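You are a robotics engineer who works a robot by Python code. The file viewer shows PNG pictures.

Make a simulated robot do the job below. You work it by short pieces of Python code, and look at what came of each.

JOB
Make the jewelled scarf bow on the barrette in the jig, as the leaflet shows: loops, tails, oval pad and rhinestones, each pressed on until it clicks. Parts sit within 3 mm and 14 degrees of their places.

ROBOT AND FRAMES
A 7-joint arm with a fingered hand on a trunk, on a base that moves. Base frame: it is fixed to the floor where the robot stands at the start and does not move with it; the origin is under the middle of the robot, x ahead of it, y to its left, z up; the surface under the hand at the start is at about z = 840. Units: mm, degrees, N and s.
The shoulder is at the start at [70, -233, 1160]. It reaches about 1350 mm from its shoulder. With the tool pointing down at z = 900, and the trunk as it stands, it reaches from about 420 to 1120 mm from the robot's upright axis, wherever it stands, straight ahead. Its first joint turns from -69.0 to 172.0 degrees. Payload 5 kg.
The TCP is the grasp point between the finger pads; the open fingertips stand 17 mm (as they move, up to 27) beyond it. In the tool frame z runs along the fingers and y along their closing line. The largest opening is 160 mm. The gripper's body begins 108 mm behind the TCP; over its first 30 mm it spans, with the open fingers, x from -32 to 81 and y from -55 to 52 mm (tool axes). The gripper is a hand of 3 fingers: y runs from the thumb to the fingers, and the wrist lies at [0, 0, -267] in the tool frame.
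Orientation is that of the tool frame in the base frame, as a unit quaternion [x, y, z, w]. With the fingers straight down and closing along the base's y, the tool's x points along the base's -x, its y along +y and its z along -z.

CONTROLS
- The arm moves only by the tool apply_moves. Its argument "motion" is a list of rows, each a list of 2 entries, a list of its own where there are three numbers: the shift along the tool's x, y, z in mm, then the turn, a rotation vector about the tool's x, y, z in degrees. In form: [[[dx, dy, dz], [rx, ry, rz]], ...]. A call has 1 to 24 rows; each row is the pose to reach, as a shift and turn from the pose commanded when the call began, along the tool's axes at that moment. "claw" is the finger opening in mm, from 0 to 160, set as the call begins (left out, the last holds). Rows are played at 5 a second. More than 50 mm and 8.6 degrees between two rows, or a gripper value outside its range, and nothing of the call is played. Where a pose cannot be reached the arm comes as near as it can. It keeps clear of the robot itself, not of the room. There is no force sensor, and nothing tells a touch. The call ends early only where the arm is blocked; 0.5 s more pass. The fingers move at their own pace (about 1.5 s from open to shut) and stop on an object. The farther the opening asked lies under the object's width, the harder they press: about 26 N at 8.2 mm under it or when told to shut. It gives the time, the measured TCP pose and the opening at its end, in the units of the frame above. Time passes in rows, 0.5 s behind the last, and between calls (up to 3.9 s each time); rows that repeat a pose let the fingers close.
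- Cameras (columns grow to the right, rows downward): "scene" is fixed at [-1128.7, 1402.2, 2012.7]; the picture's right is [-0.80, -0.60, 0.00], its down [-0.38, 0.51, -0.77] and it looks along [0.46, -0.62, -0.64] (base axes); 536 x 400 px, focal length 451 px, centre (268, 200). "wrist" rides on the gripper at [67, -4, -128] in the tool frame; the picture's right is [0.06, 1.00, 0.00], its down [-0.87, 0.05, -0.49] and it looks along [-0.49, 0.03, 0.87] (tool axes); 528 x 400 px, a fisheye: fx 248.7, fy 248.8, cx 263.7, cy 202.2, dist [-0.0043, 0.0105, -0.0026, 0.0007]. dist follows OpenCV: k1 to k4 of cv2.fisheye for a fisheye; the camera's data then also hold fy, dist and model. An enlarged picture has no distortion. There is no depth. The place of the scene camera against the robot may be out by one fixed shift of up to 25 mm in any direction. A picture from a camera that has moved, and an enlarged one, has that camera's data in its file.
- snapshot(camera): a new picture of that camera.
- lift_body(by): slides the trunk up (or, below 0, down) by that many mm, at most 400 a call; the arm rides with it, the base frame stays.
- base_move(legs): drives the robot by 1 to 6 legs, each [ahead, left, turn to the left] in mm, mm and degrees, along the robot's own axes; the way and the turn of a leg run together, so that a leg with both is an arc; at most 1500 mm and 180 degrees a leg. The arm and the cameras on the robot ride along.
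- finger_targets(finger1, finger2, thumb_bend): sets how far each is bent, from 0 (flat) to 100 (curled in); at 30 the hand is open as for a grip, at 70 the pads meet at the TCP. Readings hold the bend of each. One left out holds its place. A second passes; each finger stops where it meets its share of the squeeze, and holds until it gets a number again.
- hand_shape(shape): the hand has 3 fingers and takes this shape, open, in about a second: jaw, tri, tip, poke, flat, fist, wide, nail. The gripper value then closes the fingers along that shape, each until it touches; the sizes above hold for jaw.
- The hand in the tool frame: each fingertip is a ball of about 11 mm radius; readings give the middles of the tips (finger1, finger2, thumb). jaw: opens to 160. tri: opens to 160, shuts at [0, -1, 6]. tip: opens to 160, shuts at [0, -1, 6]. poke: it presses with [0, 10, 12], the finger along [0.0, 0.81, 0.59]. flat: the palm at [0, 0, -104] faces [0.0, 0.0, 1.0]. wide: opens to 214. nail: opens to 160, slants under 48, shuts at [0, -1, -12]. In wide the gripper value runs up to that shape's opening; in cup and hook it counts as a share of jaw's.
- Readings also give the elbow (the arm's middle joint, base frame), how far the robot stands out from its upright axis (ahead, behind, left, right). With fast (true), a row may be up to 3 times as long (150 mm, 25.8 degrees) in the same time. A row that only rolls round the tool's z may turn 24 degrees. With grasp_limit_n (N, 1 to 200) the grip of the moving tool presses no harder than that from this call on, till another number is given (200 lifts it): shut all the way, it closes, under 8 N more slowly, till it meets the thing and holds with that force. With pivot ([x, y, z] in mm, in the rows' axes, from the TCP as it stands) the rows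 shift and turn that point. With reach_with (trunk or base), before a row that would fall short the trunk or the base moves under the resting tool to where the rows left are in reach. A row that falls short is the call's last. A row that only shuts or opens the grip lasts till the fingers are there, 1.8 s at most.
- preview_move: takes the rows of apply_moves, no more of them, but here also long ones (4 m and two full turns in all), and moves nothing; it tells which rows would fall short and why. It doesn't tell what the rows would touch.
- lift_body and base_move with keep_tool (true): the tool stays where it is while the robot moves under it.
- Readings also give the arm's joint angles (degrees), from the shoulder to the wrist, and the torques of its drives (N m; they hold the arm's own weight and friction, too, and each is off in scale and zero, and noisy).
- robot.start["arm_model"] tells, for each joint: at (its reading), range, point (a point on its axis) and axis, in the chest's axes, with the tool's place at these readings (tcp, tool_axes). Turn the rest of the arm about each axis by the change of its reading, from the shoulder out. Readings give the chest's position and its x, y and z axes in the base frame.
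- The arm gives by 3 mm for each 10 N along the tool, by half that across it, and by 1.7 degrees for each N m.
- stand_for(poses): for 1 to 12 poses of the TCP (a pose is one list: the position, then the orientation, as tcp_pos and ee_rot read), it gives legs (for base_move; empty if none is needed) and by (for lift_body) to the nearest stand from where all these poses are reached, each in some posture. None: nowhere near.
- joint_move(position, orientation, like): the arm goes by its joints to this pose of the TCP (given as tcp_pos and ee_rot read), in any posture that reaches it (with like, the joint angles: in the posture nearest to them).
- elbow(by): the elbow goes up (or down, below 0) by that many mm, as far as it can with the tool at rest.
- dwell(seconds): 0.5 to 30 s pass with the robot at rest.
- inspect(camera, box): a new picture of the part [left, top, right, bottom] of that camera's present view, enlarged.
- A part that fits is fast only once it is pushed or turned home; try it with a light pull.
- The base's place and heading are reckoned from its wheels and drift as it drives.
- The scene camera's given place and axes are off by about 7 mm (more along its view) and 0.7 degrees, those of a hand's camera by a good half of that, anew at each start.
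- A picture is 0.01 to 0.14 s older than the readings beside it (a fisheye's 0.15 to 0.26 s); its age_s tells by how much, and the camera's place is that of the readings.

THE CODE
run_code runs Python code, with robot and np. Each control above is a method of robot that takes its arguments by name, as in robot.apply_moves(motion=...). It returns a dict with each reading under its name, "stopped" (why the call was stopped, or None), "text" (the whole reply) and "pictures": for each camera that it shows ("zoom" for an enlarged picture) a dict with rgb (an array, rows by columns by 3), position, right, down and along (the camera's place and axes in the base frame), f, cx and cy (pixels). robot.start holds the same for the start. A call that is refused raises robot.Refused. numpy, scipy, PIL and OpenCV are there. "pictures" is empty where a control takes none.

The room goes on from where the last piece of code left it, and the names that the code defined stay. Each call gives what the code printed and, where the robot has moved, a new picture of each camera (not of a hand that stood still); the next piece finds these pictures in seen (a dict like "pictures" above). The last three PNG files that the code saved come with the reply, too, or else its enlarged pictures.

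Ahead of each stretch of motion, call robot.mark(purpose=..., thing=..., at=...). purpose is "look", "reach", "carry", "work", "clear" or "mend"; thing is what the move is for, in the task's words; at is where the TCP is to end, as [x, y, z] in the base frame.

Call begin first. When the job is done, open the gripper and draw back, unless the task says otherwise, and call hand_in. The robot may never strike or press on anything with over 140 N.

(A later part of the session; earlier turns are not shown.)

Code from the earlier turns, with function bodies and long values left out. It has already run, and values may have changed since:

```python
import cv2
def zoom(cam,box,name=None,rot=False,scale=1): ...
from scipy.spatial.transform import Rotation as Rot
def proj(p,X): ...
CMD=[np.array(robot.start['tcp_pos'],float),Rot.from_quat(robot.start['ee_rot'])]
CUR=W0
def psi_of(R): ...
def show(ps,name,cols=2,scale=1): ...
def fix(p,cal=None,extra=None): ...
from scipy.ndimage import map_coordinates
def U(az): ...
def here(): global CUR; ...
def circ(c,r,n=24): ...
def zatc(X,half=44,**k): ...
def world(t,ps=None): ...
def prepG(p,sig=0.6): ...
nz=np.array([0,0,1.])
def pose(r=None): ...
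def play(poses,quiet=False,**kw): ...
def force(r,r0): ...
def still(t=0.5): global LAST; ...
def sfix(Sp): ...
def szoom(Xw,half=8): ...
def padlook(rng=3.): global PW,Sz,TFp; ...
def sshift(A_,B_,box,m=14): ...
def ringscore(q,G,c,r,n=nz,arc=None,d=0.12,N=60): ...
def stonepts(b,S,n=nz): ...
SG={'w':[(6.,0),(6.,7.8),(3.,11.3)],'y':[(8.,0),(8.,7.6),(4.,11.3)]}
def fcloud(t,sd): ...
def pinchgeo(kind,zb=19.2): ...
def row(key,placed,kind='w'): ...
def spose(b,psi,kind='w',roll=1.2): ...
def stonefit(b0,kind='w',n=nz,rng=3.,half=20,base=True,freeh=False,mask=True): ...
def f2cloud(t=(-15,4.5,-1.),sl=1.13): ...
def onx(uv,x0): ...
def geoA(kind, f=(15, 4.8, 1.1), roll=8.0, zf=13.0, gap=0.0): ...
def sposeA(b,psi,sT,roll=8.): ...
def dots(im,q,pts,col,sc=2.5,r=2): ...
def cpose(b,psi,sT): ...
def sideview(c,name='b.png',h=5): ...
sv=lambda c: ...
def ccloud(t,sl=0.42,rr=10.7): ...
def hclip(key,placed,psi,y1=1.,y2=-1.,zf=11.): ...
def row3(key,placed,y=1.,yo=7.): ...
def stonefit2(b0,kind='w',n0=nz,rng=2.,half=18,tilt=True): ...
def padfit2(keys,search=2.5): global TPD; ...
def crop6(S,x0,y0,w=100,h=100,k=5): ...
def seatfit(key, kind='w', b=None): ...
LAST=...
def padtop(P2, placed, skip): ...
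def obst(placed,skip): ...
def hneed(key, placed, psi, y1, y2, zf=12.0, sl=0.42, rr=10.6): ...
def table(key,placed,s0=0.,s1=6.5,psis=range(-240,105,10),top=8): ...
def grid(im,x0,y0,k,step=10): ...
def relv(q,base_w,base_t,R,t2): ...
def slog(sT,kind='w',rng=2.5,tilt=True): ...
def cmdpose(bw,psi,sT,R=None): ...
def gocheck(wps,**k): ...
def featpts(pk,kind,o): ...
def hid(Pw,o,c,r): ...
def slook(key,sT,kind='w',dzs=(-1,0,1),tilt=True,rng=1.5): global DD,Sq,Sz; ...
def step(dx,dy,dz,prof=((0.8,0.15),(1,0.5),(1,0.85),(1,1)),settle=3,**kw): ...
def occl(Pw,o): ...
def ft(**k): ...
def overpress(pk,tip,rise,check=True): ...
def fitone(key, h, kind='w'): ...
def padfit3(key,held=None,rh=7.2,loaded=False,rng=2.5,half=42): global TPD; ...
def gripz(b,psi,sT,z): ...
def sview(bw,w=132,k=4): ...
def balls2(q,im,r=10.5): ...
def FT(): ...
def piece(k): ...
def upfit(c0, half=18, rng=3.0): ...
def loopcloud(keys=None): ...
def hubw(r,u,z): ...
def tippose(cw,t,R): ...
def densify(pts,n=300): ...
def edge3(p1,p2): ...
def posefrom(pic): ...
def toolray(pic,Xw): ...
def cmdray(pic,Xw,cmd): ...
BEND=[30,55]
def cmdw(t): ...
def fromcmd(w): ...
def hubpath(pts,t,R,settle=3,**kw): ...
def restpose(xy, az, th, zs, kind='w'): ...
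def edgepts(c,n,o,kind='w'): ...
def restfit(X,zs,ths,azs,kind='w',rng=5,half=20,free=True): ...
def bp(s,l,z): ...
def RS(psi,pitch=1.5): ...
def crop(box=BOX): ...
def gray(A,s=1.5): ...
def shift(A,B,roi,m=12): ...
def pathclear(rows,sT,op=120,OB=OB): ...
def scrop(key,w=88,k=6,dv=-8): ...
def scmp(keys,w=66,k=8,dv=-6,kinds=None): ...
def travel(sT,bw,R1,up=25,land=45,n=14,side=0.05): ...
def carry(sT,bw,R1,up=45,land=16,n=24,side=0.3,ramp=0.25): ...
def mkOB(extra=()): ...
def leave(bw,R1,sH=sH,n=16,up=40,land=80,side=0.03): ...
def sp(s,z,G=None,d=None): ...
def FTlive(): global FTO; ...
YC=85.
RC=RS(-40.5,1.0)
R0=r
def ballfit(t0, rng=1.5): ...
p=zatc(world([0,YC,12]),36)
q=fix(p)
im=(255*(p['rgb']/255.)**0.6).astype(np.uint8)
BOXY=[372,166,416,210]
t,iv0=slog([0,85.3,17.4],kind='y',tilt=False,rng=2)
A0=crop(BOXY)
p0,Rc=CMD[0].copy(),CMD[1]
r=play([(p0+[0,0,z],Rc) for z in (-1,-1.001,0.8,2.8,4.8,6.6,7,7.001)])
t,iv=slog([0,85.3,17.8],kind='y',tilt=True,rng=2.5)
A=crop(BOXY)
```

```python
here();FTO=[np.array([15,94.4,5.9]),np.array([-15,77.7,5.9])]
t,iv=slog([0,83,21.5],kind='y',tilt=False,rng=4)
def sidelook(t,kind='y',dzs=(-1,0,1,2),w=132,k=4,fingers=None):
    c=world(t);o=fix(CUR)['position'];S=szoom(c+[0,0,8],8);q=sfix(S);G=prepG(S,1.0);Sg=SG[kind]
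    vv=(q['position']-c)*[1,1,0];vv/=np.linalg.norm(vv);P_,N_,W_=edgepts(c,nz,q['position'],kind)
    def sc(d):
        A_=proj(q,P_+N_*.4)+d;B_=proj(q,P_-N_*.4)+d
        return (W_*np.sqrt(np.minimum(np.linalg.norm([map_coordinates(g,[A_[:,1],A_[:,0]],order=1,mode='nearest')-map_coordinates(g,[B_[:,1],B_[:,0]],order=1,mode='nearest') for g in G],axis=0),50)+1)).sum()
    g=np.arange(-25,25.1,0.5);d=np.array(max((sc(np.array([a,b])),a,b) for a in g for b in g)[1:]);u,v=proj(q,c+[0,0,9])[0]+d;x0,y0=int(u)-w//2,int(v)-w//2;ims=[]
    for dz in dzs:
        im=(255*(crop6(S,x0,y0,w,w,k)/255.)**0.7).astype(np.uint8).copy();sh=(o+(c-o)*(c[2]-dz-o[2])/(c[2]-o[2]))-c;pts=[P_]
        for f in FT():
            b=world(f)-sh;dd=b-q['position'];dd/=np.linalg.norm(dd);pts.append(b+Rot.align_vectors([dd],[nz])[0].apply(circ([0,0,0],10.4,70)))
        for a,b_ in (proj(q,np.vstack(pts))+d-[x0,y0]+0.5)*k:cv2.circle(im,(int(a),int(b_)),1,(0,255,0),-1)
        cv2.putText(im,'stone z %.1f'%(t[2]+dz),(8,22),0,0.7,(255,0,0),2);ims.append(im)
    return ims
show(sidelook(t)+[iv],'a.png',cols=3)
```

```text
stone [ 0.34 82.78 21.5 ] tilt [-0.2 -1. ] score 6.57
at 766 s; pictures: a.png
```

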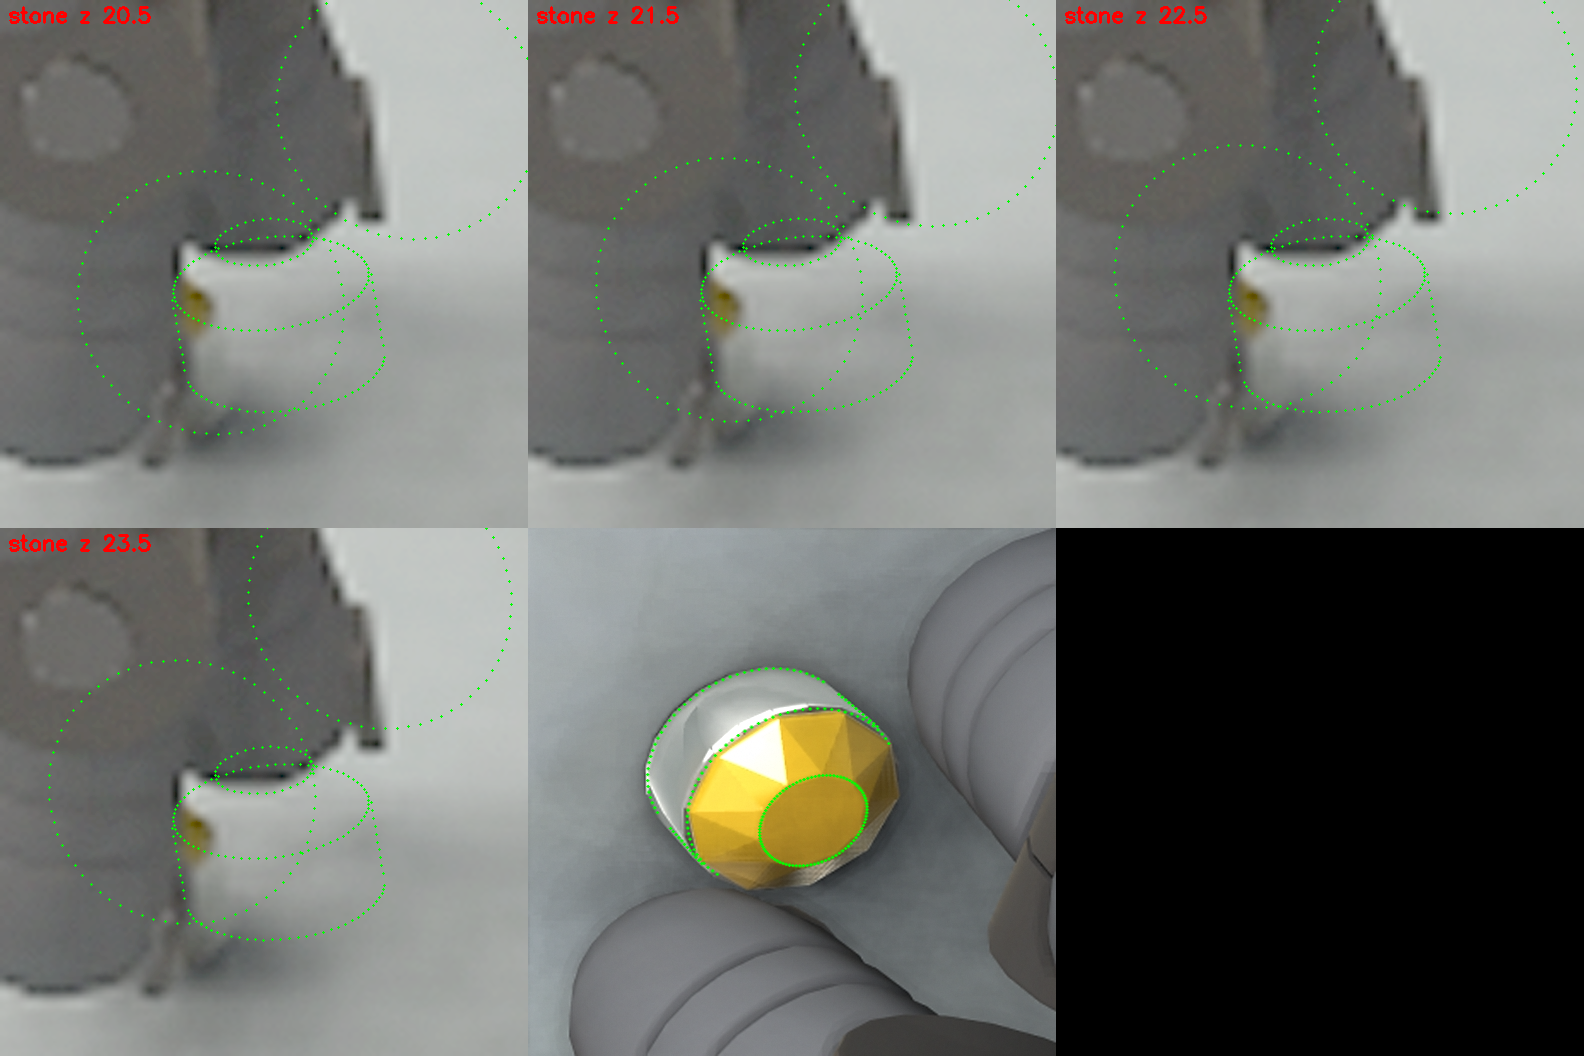

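```python
SBOX=[148,108,164,124]
def sz(box=None):return zoom('scene',box or SBOX)['rgb']
u,v=proj(sfix(seen['scene']),world([-15,77,6]))[0];SBOX=[int(round(u))-8,int(round(v))-8,int(round(u))+8,int(round(v))+8];Z0=sz()
FTO=None
robot.mark(purpose='mend',thing='yellow rhinestone: clip it again',at=list(map(float,CMD[0]-[0,0,3.5])))
r=ft(finger1=27.5,finger2=39.0);Z1=sz()
RC2=RC*Rot.from_rotvec([0,np.radians(-2),0]);ps=psi_of(RC)
cw=cmdw([0,84.5,5.6])+0.8*U(ps)-2.5*U(ps-90);gp=cmdpose(cw-[0,0,3.4],0,[0,84.5,5.6],R=RC2);mid=cmdpose(cw-[0,0,1.0],0,[0,84.5,5.6],R=RC2)
r=play([mid,gp,(gp[0]-[0,0,0.002],RC2),(gp[0]-[0,0,0.004],RC2)],grasp_limit_n=8);R0=r;Z2=sz()
fy=[ballfit(t,2.) for t in FT()];print('finger y from picture',fy)
t,iv=slog([0,84.5,17.2],kind='y',tilt=False,rng=3);g=lambda a:(255*(a/255.)**0.7).astype(np.uint8)
show([g(Z0),g(Z1),g(Z2),iv],'a.png',cols=2)
```

```text
t 766.8 tcp [632.3 138.3 880.2] psi -40.5 err [-0.3  2.9 -1.2] rot err [-0.03 -0.36 -0.  ] w 120.4 stop None
  tips [[15.0, 94.9, 5.5], [-15.4, 72.0, 6.0], [0.5, -40.0, 4.3]] bend [27.0, 39.0, 55.0]
  q [123.2, 28.9, -122.5, 122.3, -61.6, 15.5, -28.8] tq [42.51, -1.87, 12.8, -4.21, -0.23, 0.13, 0.11]
t 767.7 tcp [634.  140.4 877.5] psi -40.5 err [-1.   3.7 -0.5] rot err [-0.05 -0.06  0.01] w 118.8 stop None
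  tips [[15.0, 94.9, 5.5], [-15.4, 72.0, 6.0], [-0.1, -37.2, 3.0]] bend [27.0, 39.0, 55.0]
  q [123.0, 29.7, -123.0, 121.7, -60.3, 16.3, -29.8] tq [42.54, -0.76, 14.93, -4.84, -0.05, -0.06, 0.13]
finger y from picture [np.float64(94.0), np.float64(72.4)]
stone [ 1.09 84.24 17.17] tilt [-2.  -0.9] score 6.36
at 768 s; pictures: scene, wrist, a.png
```

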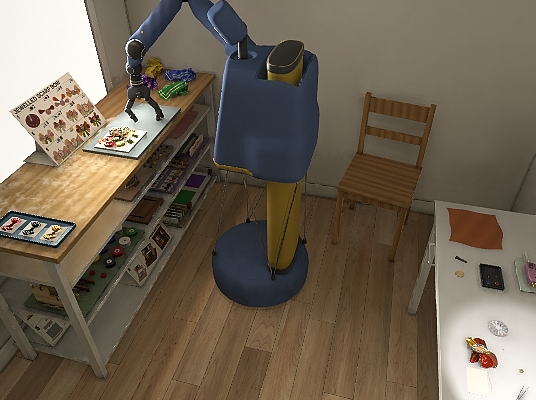

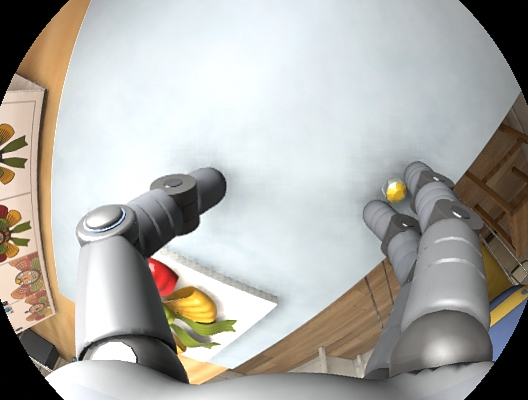

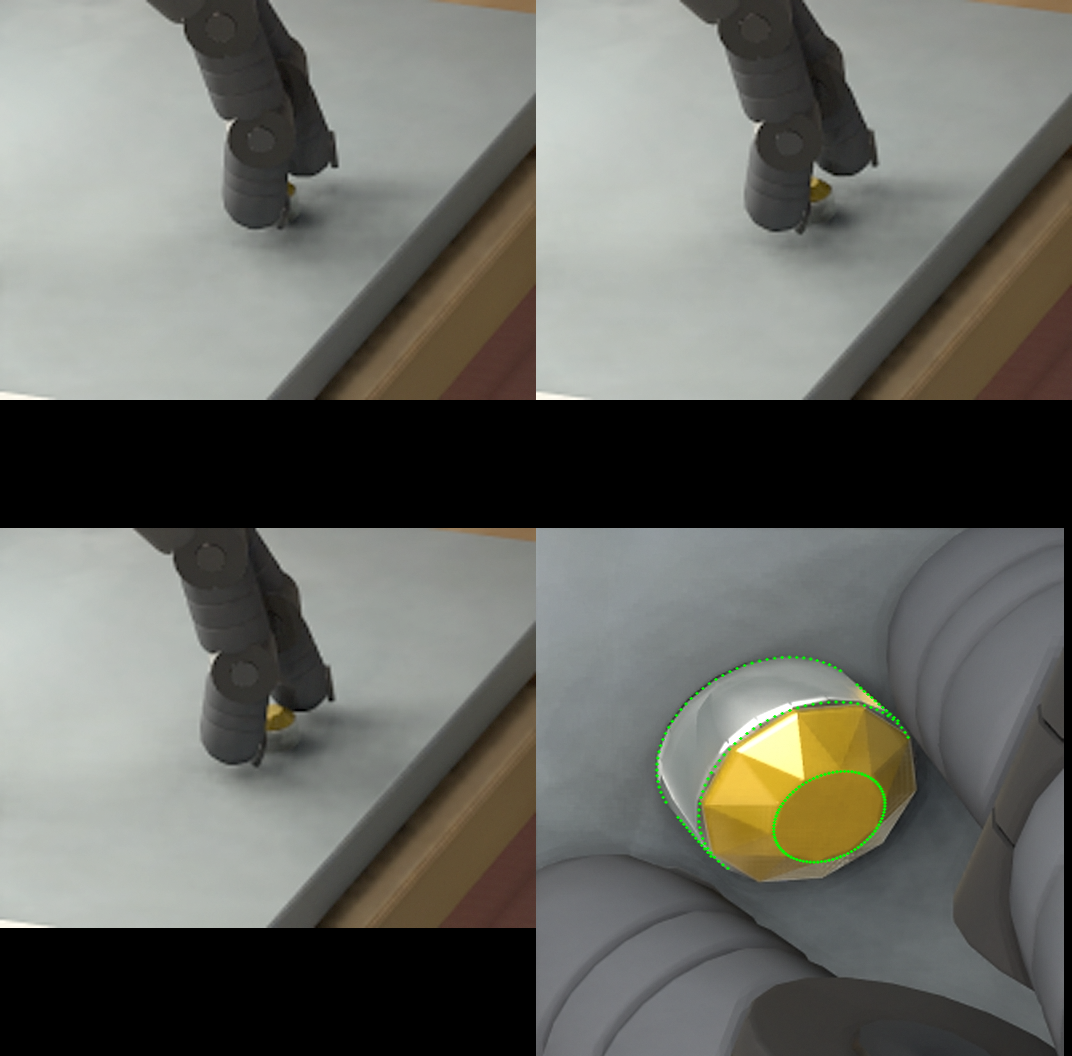

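```python
fy=[ballfit(np.array([15,95,5.9]),3.),ballfit(np.array([-15,73,5.9]),3.)];print(fy)
def sidelook(t,kind='y',dzs=(-1,0,1),w=132,k=4,d0=(0,0),rng=25):
    c=world(t);o=fix(CUR)['position'];S=szoom(c+[0,0,8],8);q=sfix(S);G=prepG(S,1.0)
    def circle(b):dd=b-q['position'];dd/=np.linalg.norm(dd);return Rot.align_vectors([dd],[nz])[0].apply(circ([0,0,0],1,70))
    Ps,Ns=[],[]
    for f in FT():
        b=world(f);D=circle(b);m=(D[:,2]<-0.35);Ps.append(b+10.4*D[m]);Ns.append(D[m])
    Ps,Ns=np.vstack(Ps),np.vstack(Ns);A_=proj(q,Ps+Ns*.4);B_=proj(q,Ps-Ns*.4)
    sc=lambda d:np.mean(map_coordinates(G[1],(A_+d).T[::-1],order=1,mode='nearest')-map_coordinates(G[1],(B_+d).T[::-1],order=1,mode='nearest'))
    g=np.arange(-rng,rng+.1,0.5);d=np.array(max((sc(np.array([a,b])),a,b) for a in g for b in g)[1:]);u,v=proj(q,c+[0,0,9])[0]+d;x0,y0=int(u)-w//2,int(v)-w//2;ims=[];print('offset',d)
    for dz in dzs:
        im=(255*(crop6(S,x0,y0,w,w,k)/255.)**0.7).astype(np.uint8).copy();cc=o+(c-o)*(c[2]-dz-o[2])/(c[2]-o[2])
        for a,b_ in (proj(q,np.vstack([Ps,edgepts(cc,nz,q['position'],kind)[0]]))+d-[x0,y0]+0.5)*k:cv2.circle(im,(int(a),int(b_)),1,(0,255,0),-1)
        cv2.putText(im,'stone z %.1f'%(t[2]+dz),(8,22),0,0.7,(255,0,0),2);ims.append(im)
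    return ims
FTO=[np.array([15,fy[0],5.9]),np.array([-15,fy[1],5.9])]
show(sidelook(t,dzs=(-1,0,1,2)),'a.png',cols=2)
```

```text
[np.float64(93.7), np.float64(72.4)]
offset [-9. -5.]
at 768 s; pictures: a.png
```

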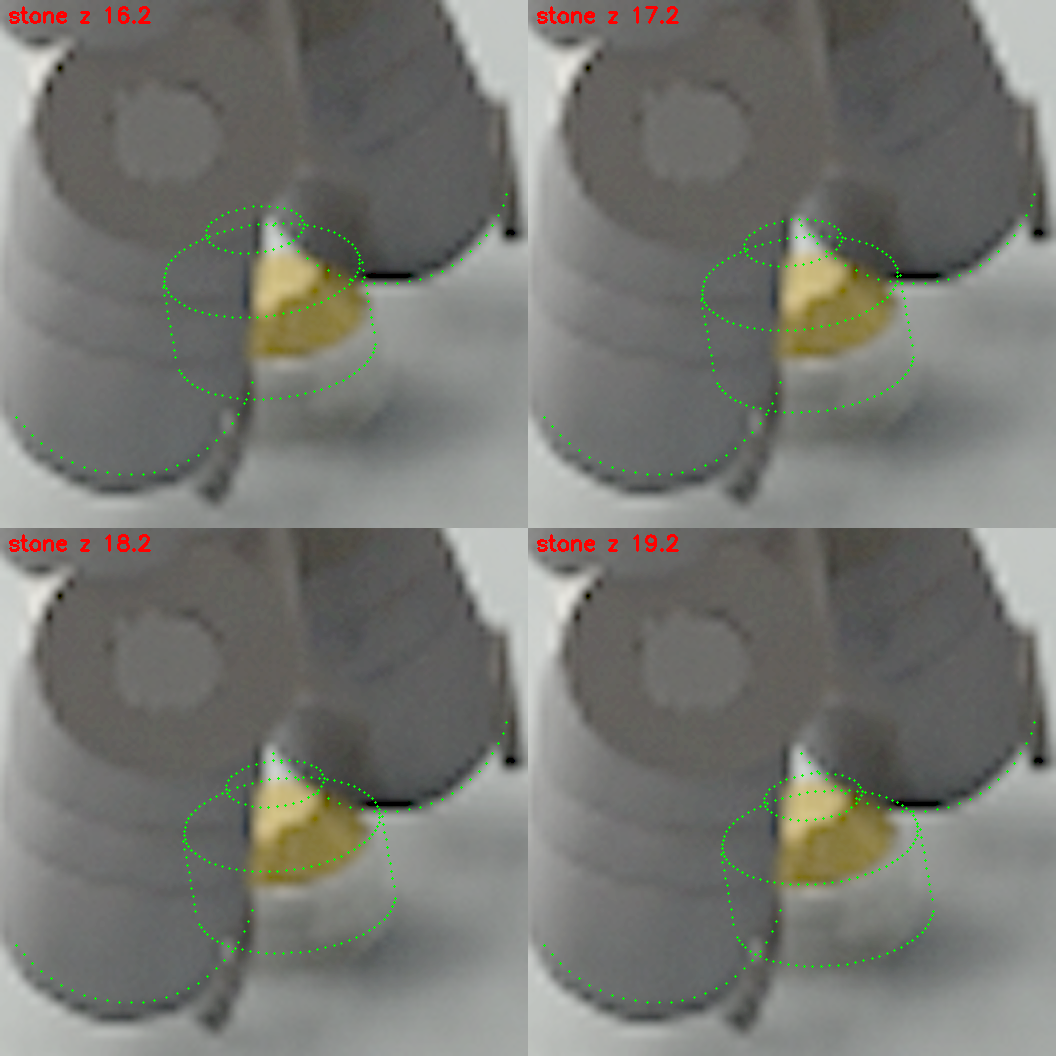

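```python
RC3=RC2*Rot.from_rotvec([0,np.radians(-2.5),0]);cw=cmdw([-15,75,6])+0.7*U(ps)+0.2*U(ps-90);gp=cmdpose(cw,0,[-15,75,6],R=RC3)
r=play([gp,(gp[0]-[0,0,0.002],RC3),(gp[0]-[0,0,0.004],RC3)]);R0=r;FTO=None
t,iv0=slog([0.3,84.2,17.0],kind='y',tilt=False,rng=2)
r=ft(finger1=29.5,finger2=37.2);still(0.5);print(LAST['fingertips'],LAST['bend'])
fy=[ballfit(t_,3.) for t_ in FT()];print('finger y from picture',fy)
t,iv=slog([0,84.2,17.0],kind='y',tilt=True,rng=2.5);A=crop(BOXY);show([iv0,iv],'a.png')
```

```text
t 768.6 tcp [634.5 138.7 877.3] psi -40.3 err [-1.   2.7  0. ] rot err [ 0.12 -0.07 -0.08] w 118.8 stop None
  tips [[15.0, 94.9, 5.5], [-15.4, 72.0, 6.0], [-0.1, -37.2, 3.0]] bend [27.0, 39.0, 55.0]
  q [122.4, 31.4, -122.7, 121.3, -59.1, 17.3, -31.0] tq [41.99, -2.15, 13.88, -4.95, -0.1, 0.07, 0.23]
stone [ 0.62 84.34 16.97] tilt [-4.6 -1.1] score 6.50
t 769.8 tcp [634.7 138.2 877.5] psi -40.3 err [-0.8  2.2  0.2] rot err [-0.06 -0.24 -0.07] w 115.4 stop None
  tips [[15.2, 92.6, 5.9], [-14.4, 76.1, 6.2], [-0.1, -37.2, 3.0]] bend [29.0, 37.0, 55.0]
  q [122.4, 31.4, -122.7, 121.3, -59.1, 17.4, -31.1] tq [42.63, -2.6, 15.18, -5.66, -0.12, 0.18, 0.01]
[[15.2, 91.5, 6.0], [-14.4, 76.1, 6.2], [-0.1, -37.2, 3.0]] [30.0, 37.0, 55.0]
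finger y from picture [np.float64(91.2), np.float64(76.2)]
stone [ 1.13 83.39 16.92] tilt [-3.9 -1.1] score 6.37
at 770 s; pictures: scene, wrist, a.png
```

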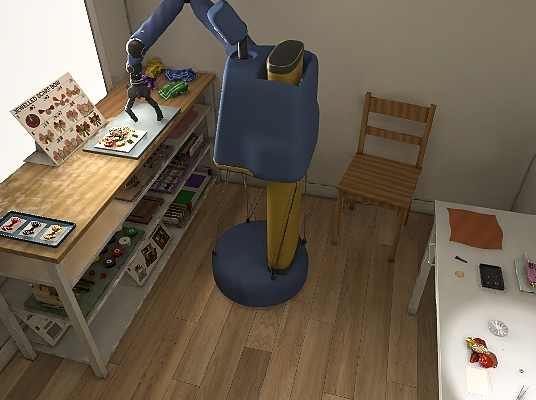

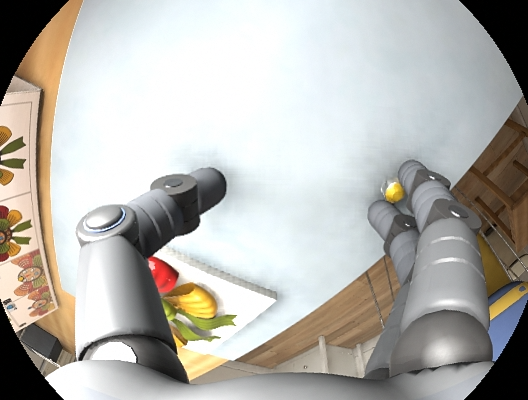

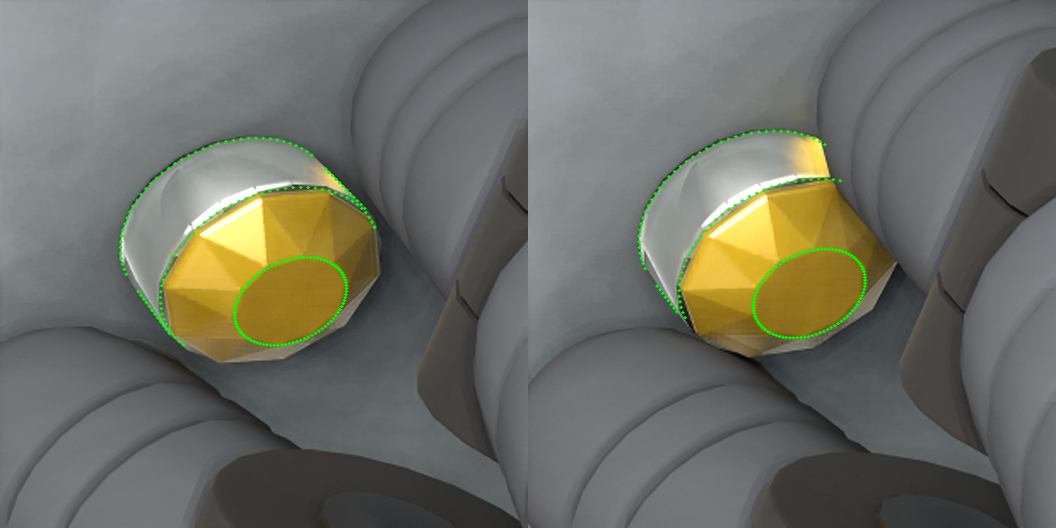

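```python
ROY={'stone':(150,215,310,330),'f1':(340,40,500,200),'f2':(20,400,300,500)}
still(0.6);B=crop(BOXY);d={k:shift(A,B,v) for k,v in ROY.items()};print(d,LAST['fingertips'])
ims=[A,B]
if max(np.abs(v).max() for v in d.values())<2.5:
    p0,Rc=CMD[0].copy(),CMD[1]
    robot.mark(purpose='carry',thing='yellow rhinestone: lift',at=list(map(float,p0+[0,0,4])))
    r=play([(p0+[0,0,z],Rc) for z in (1,2.4,3.6,4,4.001)]);print(force(r,R0));B2=crop(BOXY);print({k:shift(B,B2,v) for k,v in ROY.items()})
    t,iv=slog([0.8,83.6,17.3],kind='y',tilt=True,rng=3.5);ims+=[B2,iv]
show(ims,'a.png',cols=2)
```

```text
{'stone': array([-1.6,  1.4]), 'f1': array([-0.8, -0.7]), 'f2': array([0.7, 0.1])} [[15.2, 91.5, 6.0], [-14.4, 76.1, 6.2], [-0.1, -37.2, 3.0]]
t 772.0 tcp [634.7 139.9 881.5] psi -40.5 err [-0.8  3.9  0.2] rot err [ 0.09 -0.18  0.07] w 115.7 stop None
  tips [[15.3, 91.9, 5.3], [-15.7, 77.1, 6.4], [-0.1, -37.2, 3.0]] bend [29.0, 37.0, 55.0]
  q [122.7, 31.5, -122.6, 121.3, -59.3, 17.7, -31.1] tq [40.88, -2.46, 14.39, -5.11, 0.02, 0.33, 0.07]
[ 0.7 -0.6  0.8]
{'stone': array([-12, -12]), 'f1': array([12, 10]), 'f2': array([3.1, 0.1])}
stone [ 2.62 82.88 17.16] tilt [-3.1 -2.6] score 6.16
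at 772 s; pictures: scene, wrist, a.png
```

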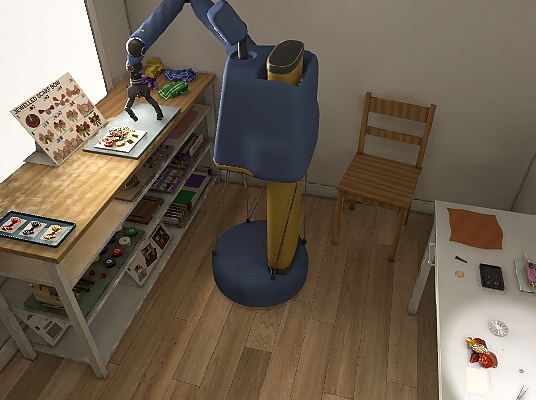

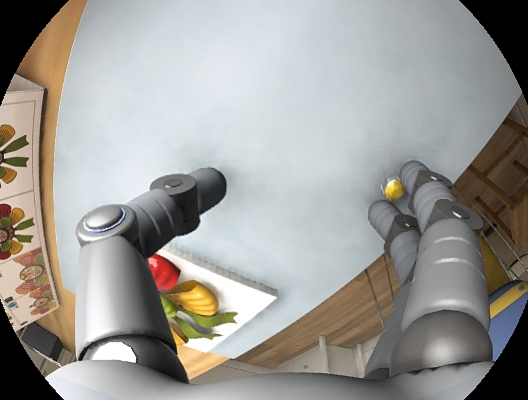

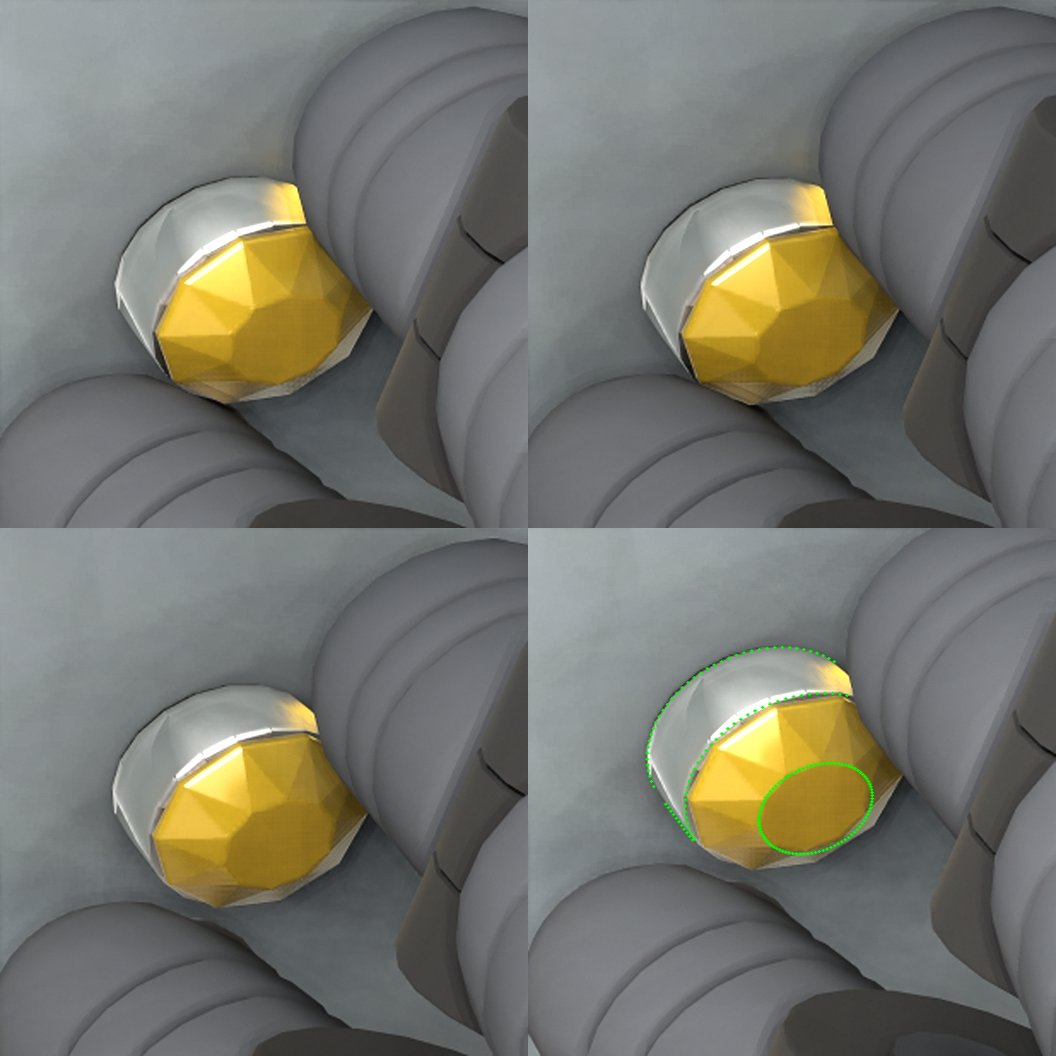

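```python
A=crop(BOXY);still(0.8);B=crop(BOXY);print({k:shift(A,B,v) for k,v in ROY.items()},LAST['fingertips'])
fy=[ballfit(t_,3.) for t_ in FT()];print('finger y from picture',fy)
t,iv=slog([1,84.5,21],kind='y',tilt=False,rng=3)
FTO=[np.array([15,fy[0],5.9]),np.array([-15,fy[1],5.9])]
show(sidelook(t,dzs=(-1,0,1))+[iv],'a.png',cols=2);FTO=None
```

```text
{'stone': array([-6.8, -4.2]), 'f1': array([3.3, 0.3]), 'f2': array([-0.,  0.])} [[15.3, 91.9, 5.3], [-15.7, 77.1, 6.4], [-0.1, -37.2, 3.0]]
finger y from picture [np.float64(92.6), np.float64(76.5)]
stone [ 1.51 84.31 20.96] tilt [-4.6 -0.9] score 6.35
offset [-18.  -1.]
at 773 s; pictures: scene, wrist, a.png
```

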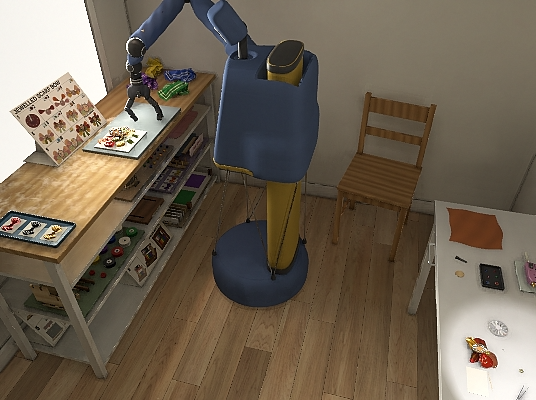

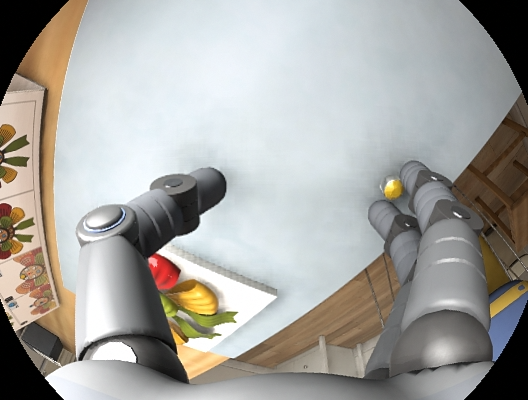

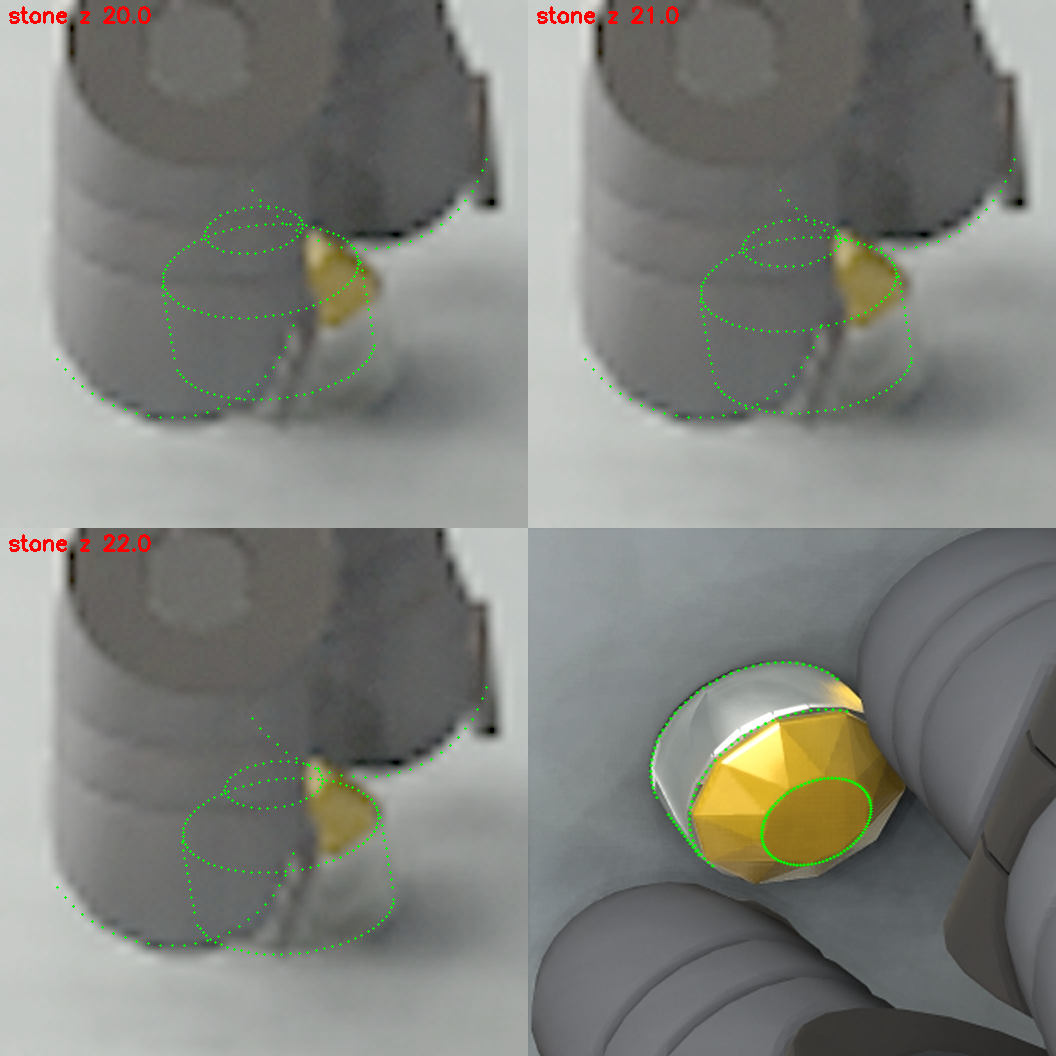

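```python
RC4=RC*Rot.from_rotvec([0,np.radians(-2.6),0]);mid=[0,84.55,5.9];cw=cmdw(mid)+0.1*U(ps)+0.05*U(ps-90)
gp=cmdpose(cw-[0,0,3.0],0,mid,R=RC4);m1=cmdpose(cw-[0,0,1.5],0,mid,R=RC4)
robot.mark(purpose='mend',thing='yellow rhinestone: light push-on clip',at=list(map(float,gp[0])))
r=play([m1,gp,(gp[0]-[0,0,0.002],RC4),(gp[0]-[0,0,0.004],RC4)]);R0=r
fy=[ballfit(t_,3.) for t_ in FT()];print('finger y from picture',fy)
t,iv=slog([0.6,84.7,18.8],kind='y',tilt=False,rng=2);A=crop(BOXY)
FTO=[np.array([15,fy[0],5.9]),np.array([-15,fy[1],5.9])]
show(sidelook(t,dzs=(-1,0,1))+[iv],'a.png',cols=2);FTO=None
```

```text
t 773.7 tcp [635.5 138.3 878.6] psi -40.5 err [0.1 2.3 0.3] rot err [ 0.11 -0.01  0.02] w 115.8 stop None
  tips [[15.3, 91.9, 5.3], [-15.7, 77.1, 6.4], [-0.1, -37.2, 3.0]] bend [29.0, 37.0, 55.0]
  q [122.8, 30.3, -122.7, 121.6, -60.1, 16.5, -30.2] tq [41.37, -2.62, 13.47, -4.96, -0.41, 0.05, 0.07]
finger y from picture [np.float64(92.1), np.float64(76.5)]
stone [ 0.64 84.44 18.8 ] tilt [-2.8 -1. ] score 6.38
offset [-14.5  -4.5]
at 774 s; pictures: scene, wrist, a.png
```

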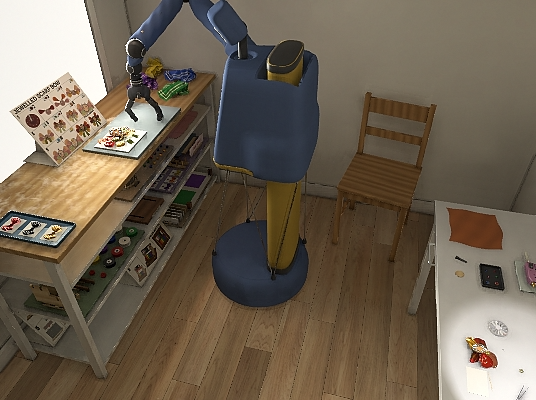

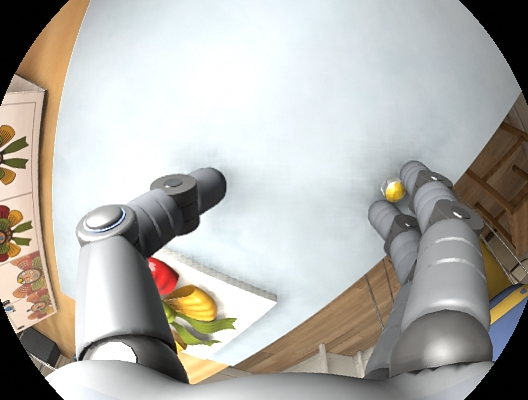

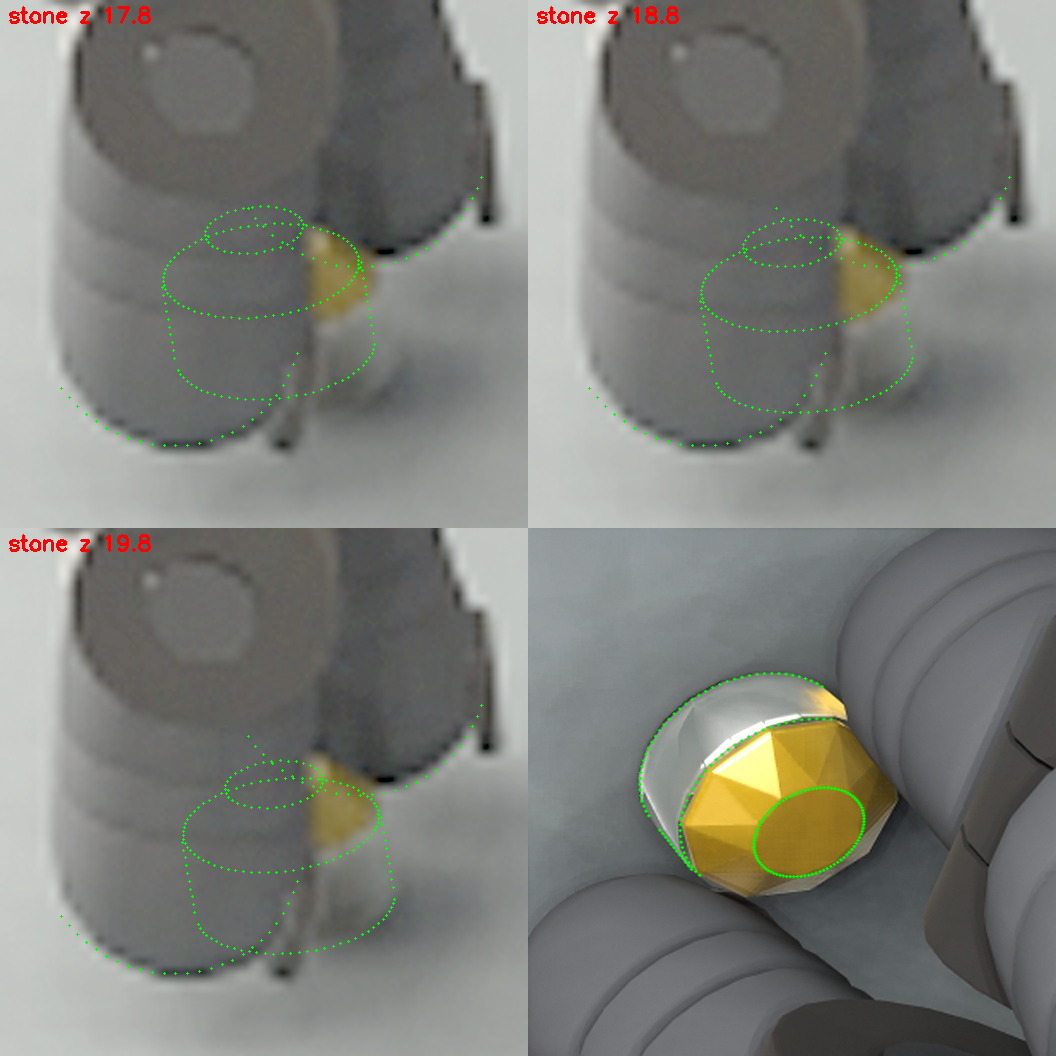

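```python
p0,Rc=CMD[0].copy(),CMD[1]
r=play([(p0+[0,0,z],Rc) for z in (-0.8,-1.4,-1.401)]);B=crop(BOXY);print({k:shift(A,B,v) for k,v in ROY.items()})
robot.mark(purpose='carry',thing='yellow rhinestone: lift',at=list(map(float,p0+[0,0,2.6])))
r=play([(p0+[0,0,z],Rc) for z in (-0.6,0.8,2.1,2.6,2.601,2.602)]);B2=crop(BOXY);print({k:shift(A,B2,v) for k,v in ROY.items()})
t,iv=slog([0.6,84.4,18.6],kind='y',tilt=True,rng=3.);show([A,B,B2,iv],'a.png',cols=2)
```

```text
t 774.4 tcp [634.  139.7 877.4] psi -40.4 err [-1.4  3.7  0.5] rot err [ 0.07 -0.12 -0.09] w 116.4 stop None
  tips [[15.3, 91.9, 5.3], [-15.7, 77.1, 6.4], [-0.1, -37.2, 3.0]] bend [29.0, 37.0, 55.0]
  q [122.6, 30.2, -122.7, 121.5, -60.2, 16.5, -30.2] tq [41.85, -2.91, 14.9, -6.5, -0.21, 0.12, 0.08]
{'stone': array([12,  6]), 'f1': array([6.7, 0.8]), 'f2': array([0.1, 0. ])}
t 775.7 tcp [634.1 138.9 881. ] psi -40.4 err [-1.3  2.9  0.1] rot err [ 0.11 -0.01 -0.09] w 117.0 stop None
  tips [[15.3, 92.2, 4.4], [-15.7, 77.1, 6.4], [-0.1, -37.2, 3.0]] bend [29.0, 37.0, 55.0]
  q [122.9, 30.4, -122.6, 121.6, -60.3, 16.6, -30.3] tq [41.91, -2.23, 14.46, -4.97, -0.14, 0.09, 0.16]
{'stone': array([-12,  -2]), 'f1': array([10.3,  2.4]), 'f2': array([-0.7, -0. ])}
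stone [ 0.76 83.47 18.61] tilt [-2.  -1.8] score 6.31
at 776 s; pictures: scene, wrist, a.png
```

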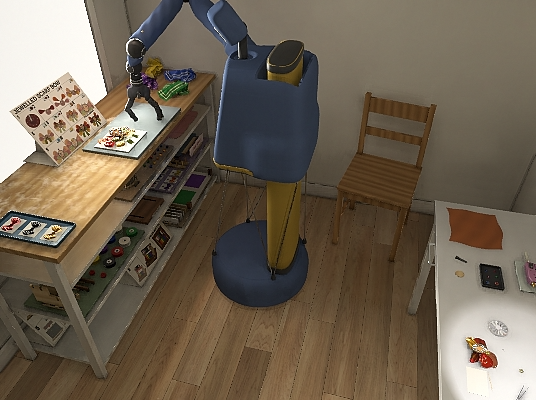

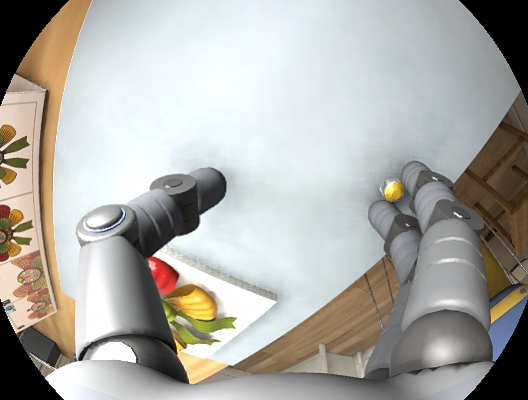

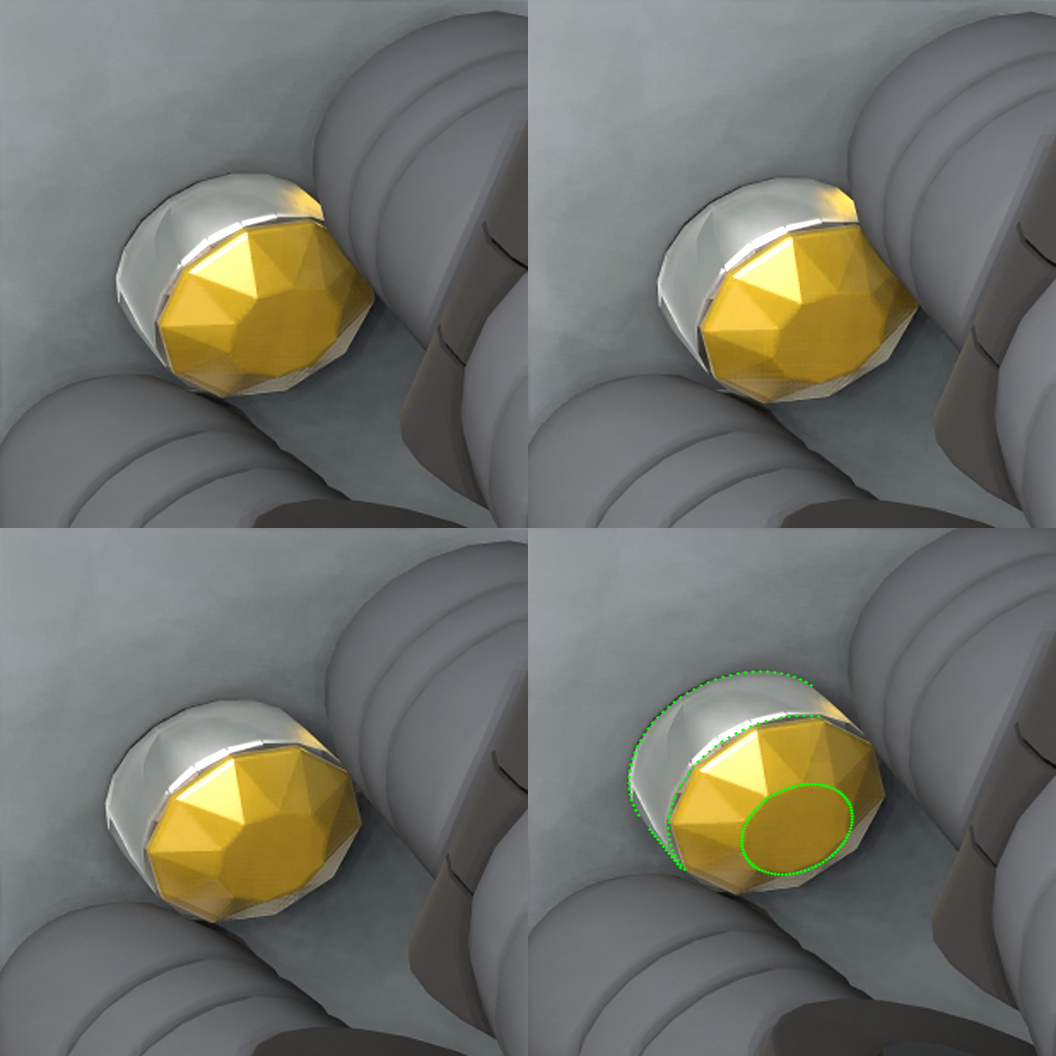

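```python
still(0.5);B3=crop(BOXY);print({k:shift(B2,B3,v) for k,v in ROY.items()},LAST['fingertips'])
fy=[ballfit(t_,3.) for t_ in FT()];print('finger y from picture',fy)
t,iv=slog([0.2,84.2,20],kind='y',tilt=False,rng=3)
FTO=[np.array([15,fy[0],5.9]),np.array([-15,fy[1],5.9])]
show(sidelook(t,dzs=(-1.2,0,1.4))+[iv],'a.png',cols=2);FTO=None
```

```text
{'stone': array([ 1.1, -0.7]), 'f1': array([-12, -12]), 'f2': array([ 0., -0.])} [[15.3, 91.7, 6.2], [-15.7, 77.1, 6.4], [-0.1, -37.2, 3.0]]
finger y from picture [np.float64(92.2), np.float64(76.4)]
stone [ 0.3  84.25 19.99] tilt [-2.7 -1. ] score 6.34
offset [-15.   -4.5]
at 776 s; pictures: scene, wrist, a.png
```

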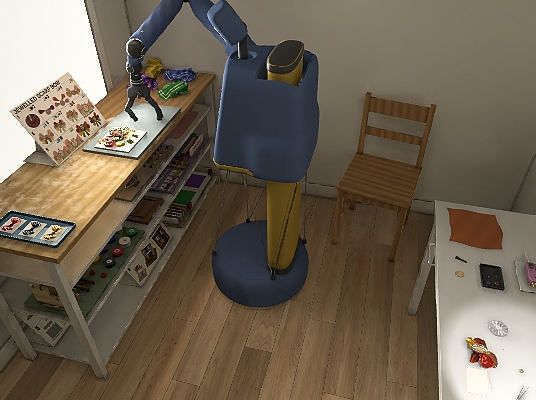

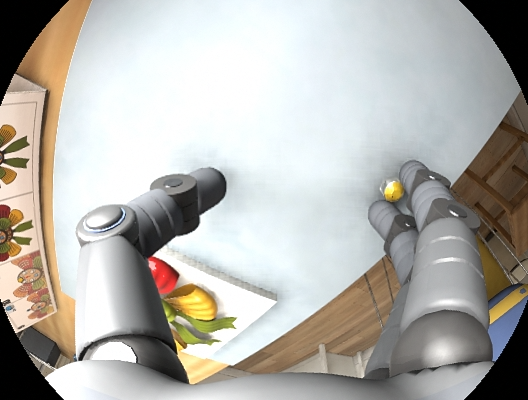

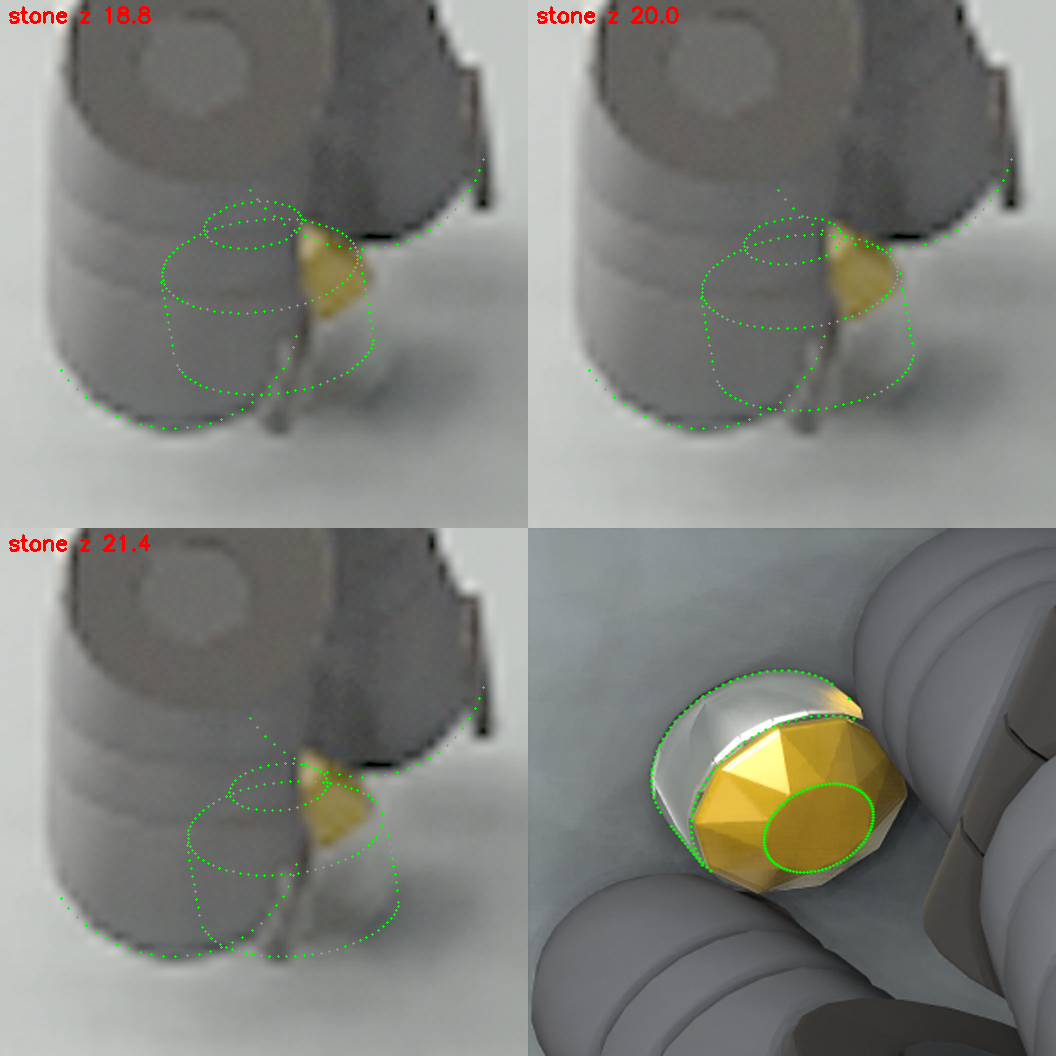

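```python
p1=CMD[0].copy();d=-0.1*U(ps)+0.15*U(ps-90)
robot.mark(purpose='mend',thing='yellow rhinestone: deeper clip',at=list(map(float,p1-[0,0,4.6])))
r=play([(p1+d+[0,0,z],Rc) for z in (-1.8,-3.5,-4.6,-4.601)]);print(force(r,R0));B=crop(BOXY)
r=ft(finger1=30.2,finger2=36.8);still(0.6);print(LAST['fingertips'],force(LAST,R0));B2=crop(BOXY)
fy=[ballfit(t_,3.) for t_ in FT()];print('finger y from picture',fy)
t,iv=slog([0.3,84.2,17.0],kind='y',tilt=True,rng=2.5)
FTO=[np.array([15,fy[0],5.9]),np.array([-15,fy[1],5.9])]
show([B,B2,iv]+sidelook(t,dzs=(0,)),'a.png',cols=2);FTO=None
```

```text
t 777.1 tcp [635.1 137.5 876.5] psi -40.4 err [-0.2  1.6  0.2] rot err [ 0.07 -0.12 -0.09] w 116.3 stop None
  tips [[14.6, 91.7, 5.0], [-15.7, 77.1, 6.4], [-0.1, -37.2, 3.0]] bend [29.0, 37.0, 55.0]
  q [122.5, 30.4, -122.7, 121.6, -60.2, 16.3, -30.3] tq [41.98, -2.94, 14.73, -5.43, -0.12, 0.11, 0.09]
[ 0.1 -0.8 -1.5]
t 778.3 tcp [634.9 137.3 876.9] psi -40.4 err [-0.4  1.4  0.6] rot err [-0.03 -0.08 -0.09] w 113.9 stop None
  tips [[15.1, 89.5, 6.0], [-14.9, 76.1, 7.7], [-0.1, -37.2, 3.0]] bend [30.0, 37.0, 55.0]
  q [122.5, 30.3, -122.7, 121.5, -60.3, 16.5, -30.3] tq [41.02, -2.86, 15.91, -4.93, -0.14, 0.02, 0.15]
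[[15.2, 89.3, 5.3], [-14.8, 77.5, 8.2], [-0.1, -37.2, 3.0]] [ 0.6 -0.7 -0.2]
finger y from picture [np.float64(89.6), np.float64(77.3)]
stone [ 1.23 84.21 16.95] tilt [-3.7 -1.5] score 6.33
offset [-10.5   1.5]
at 779 s; pictures: scene, wrist, a.png
```

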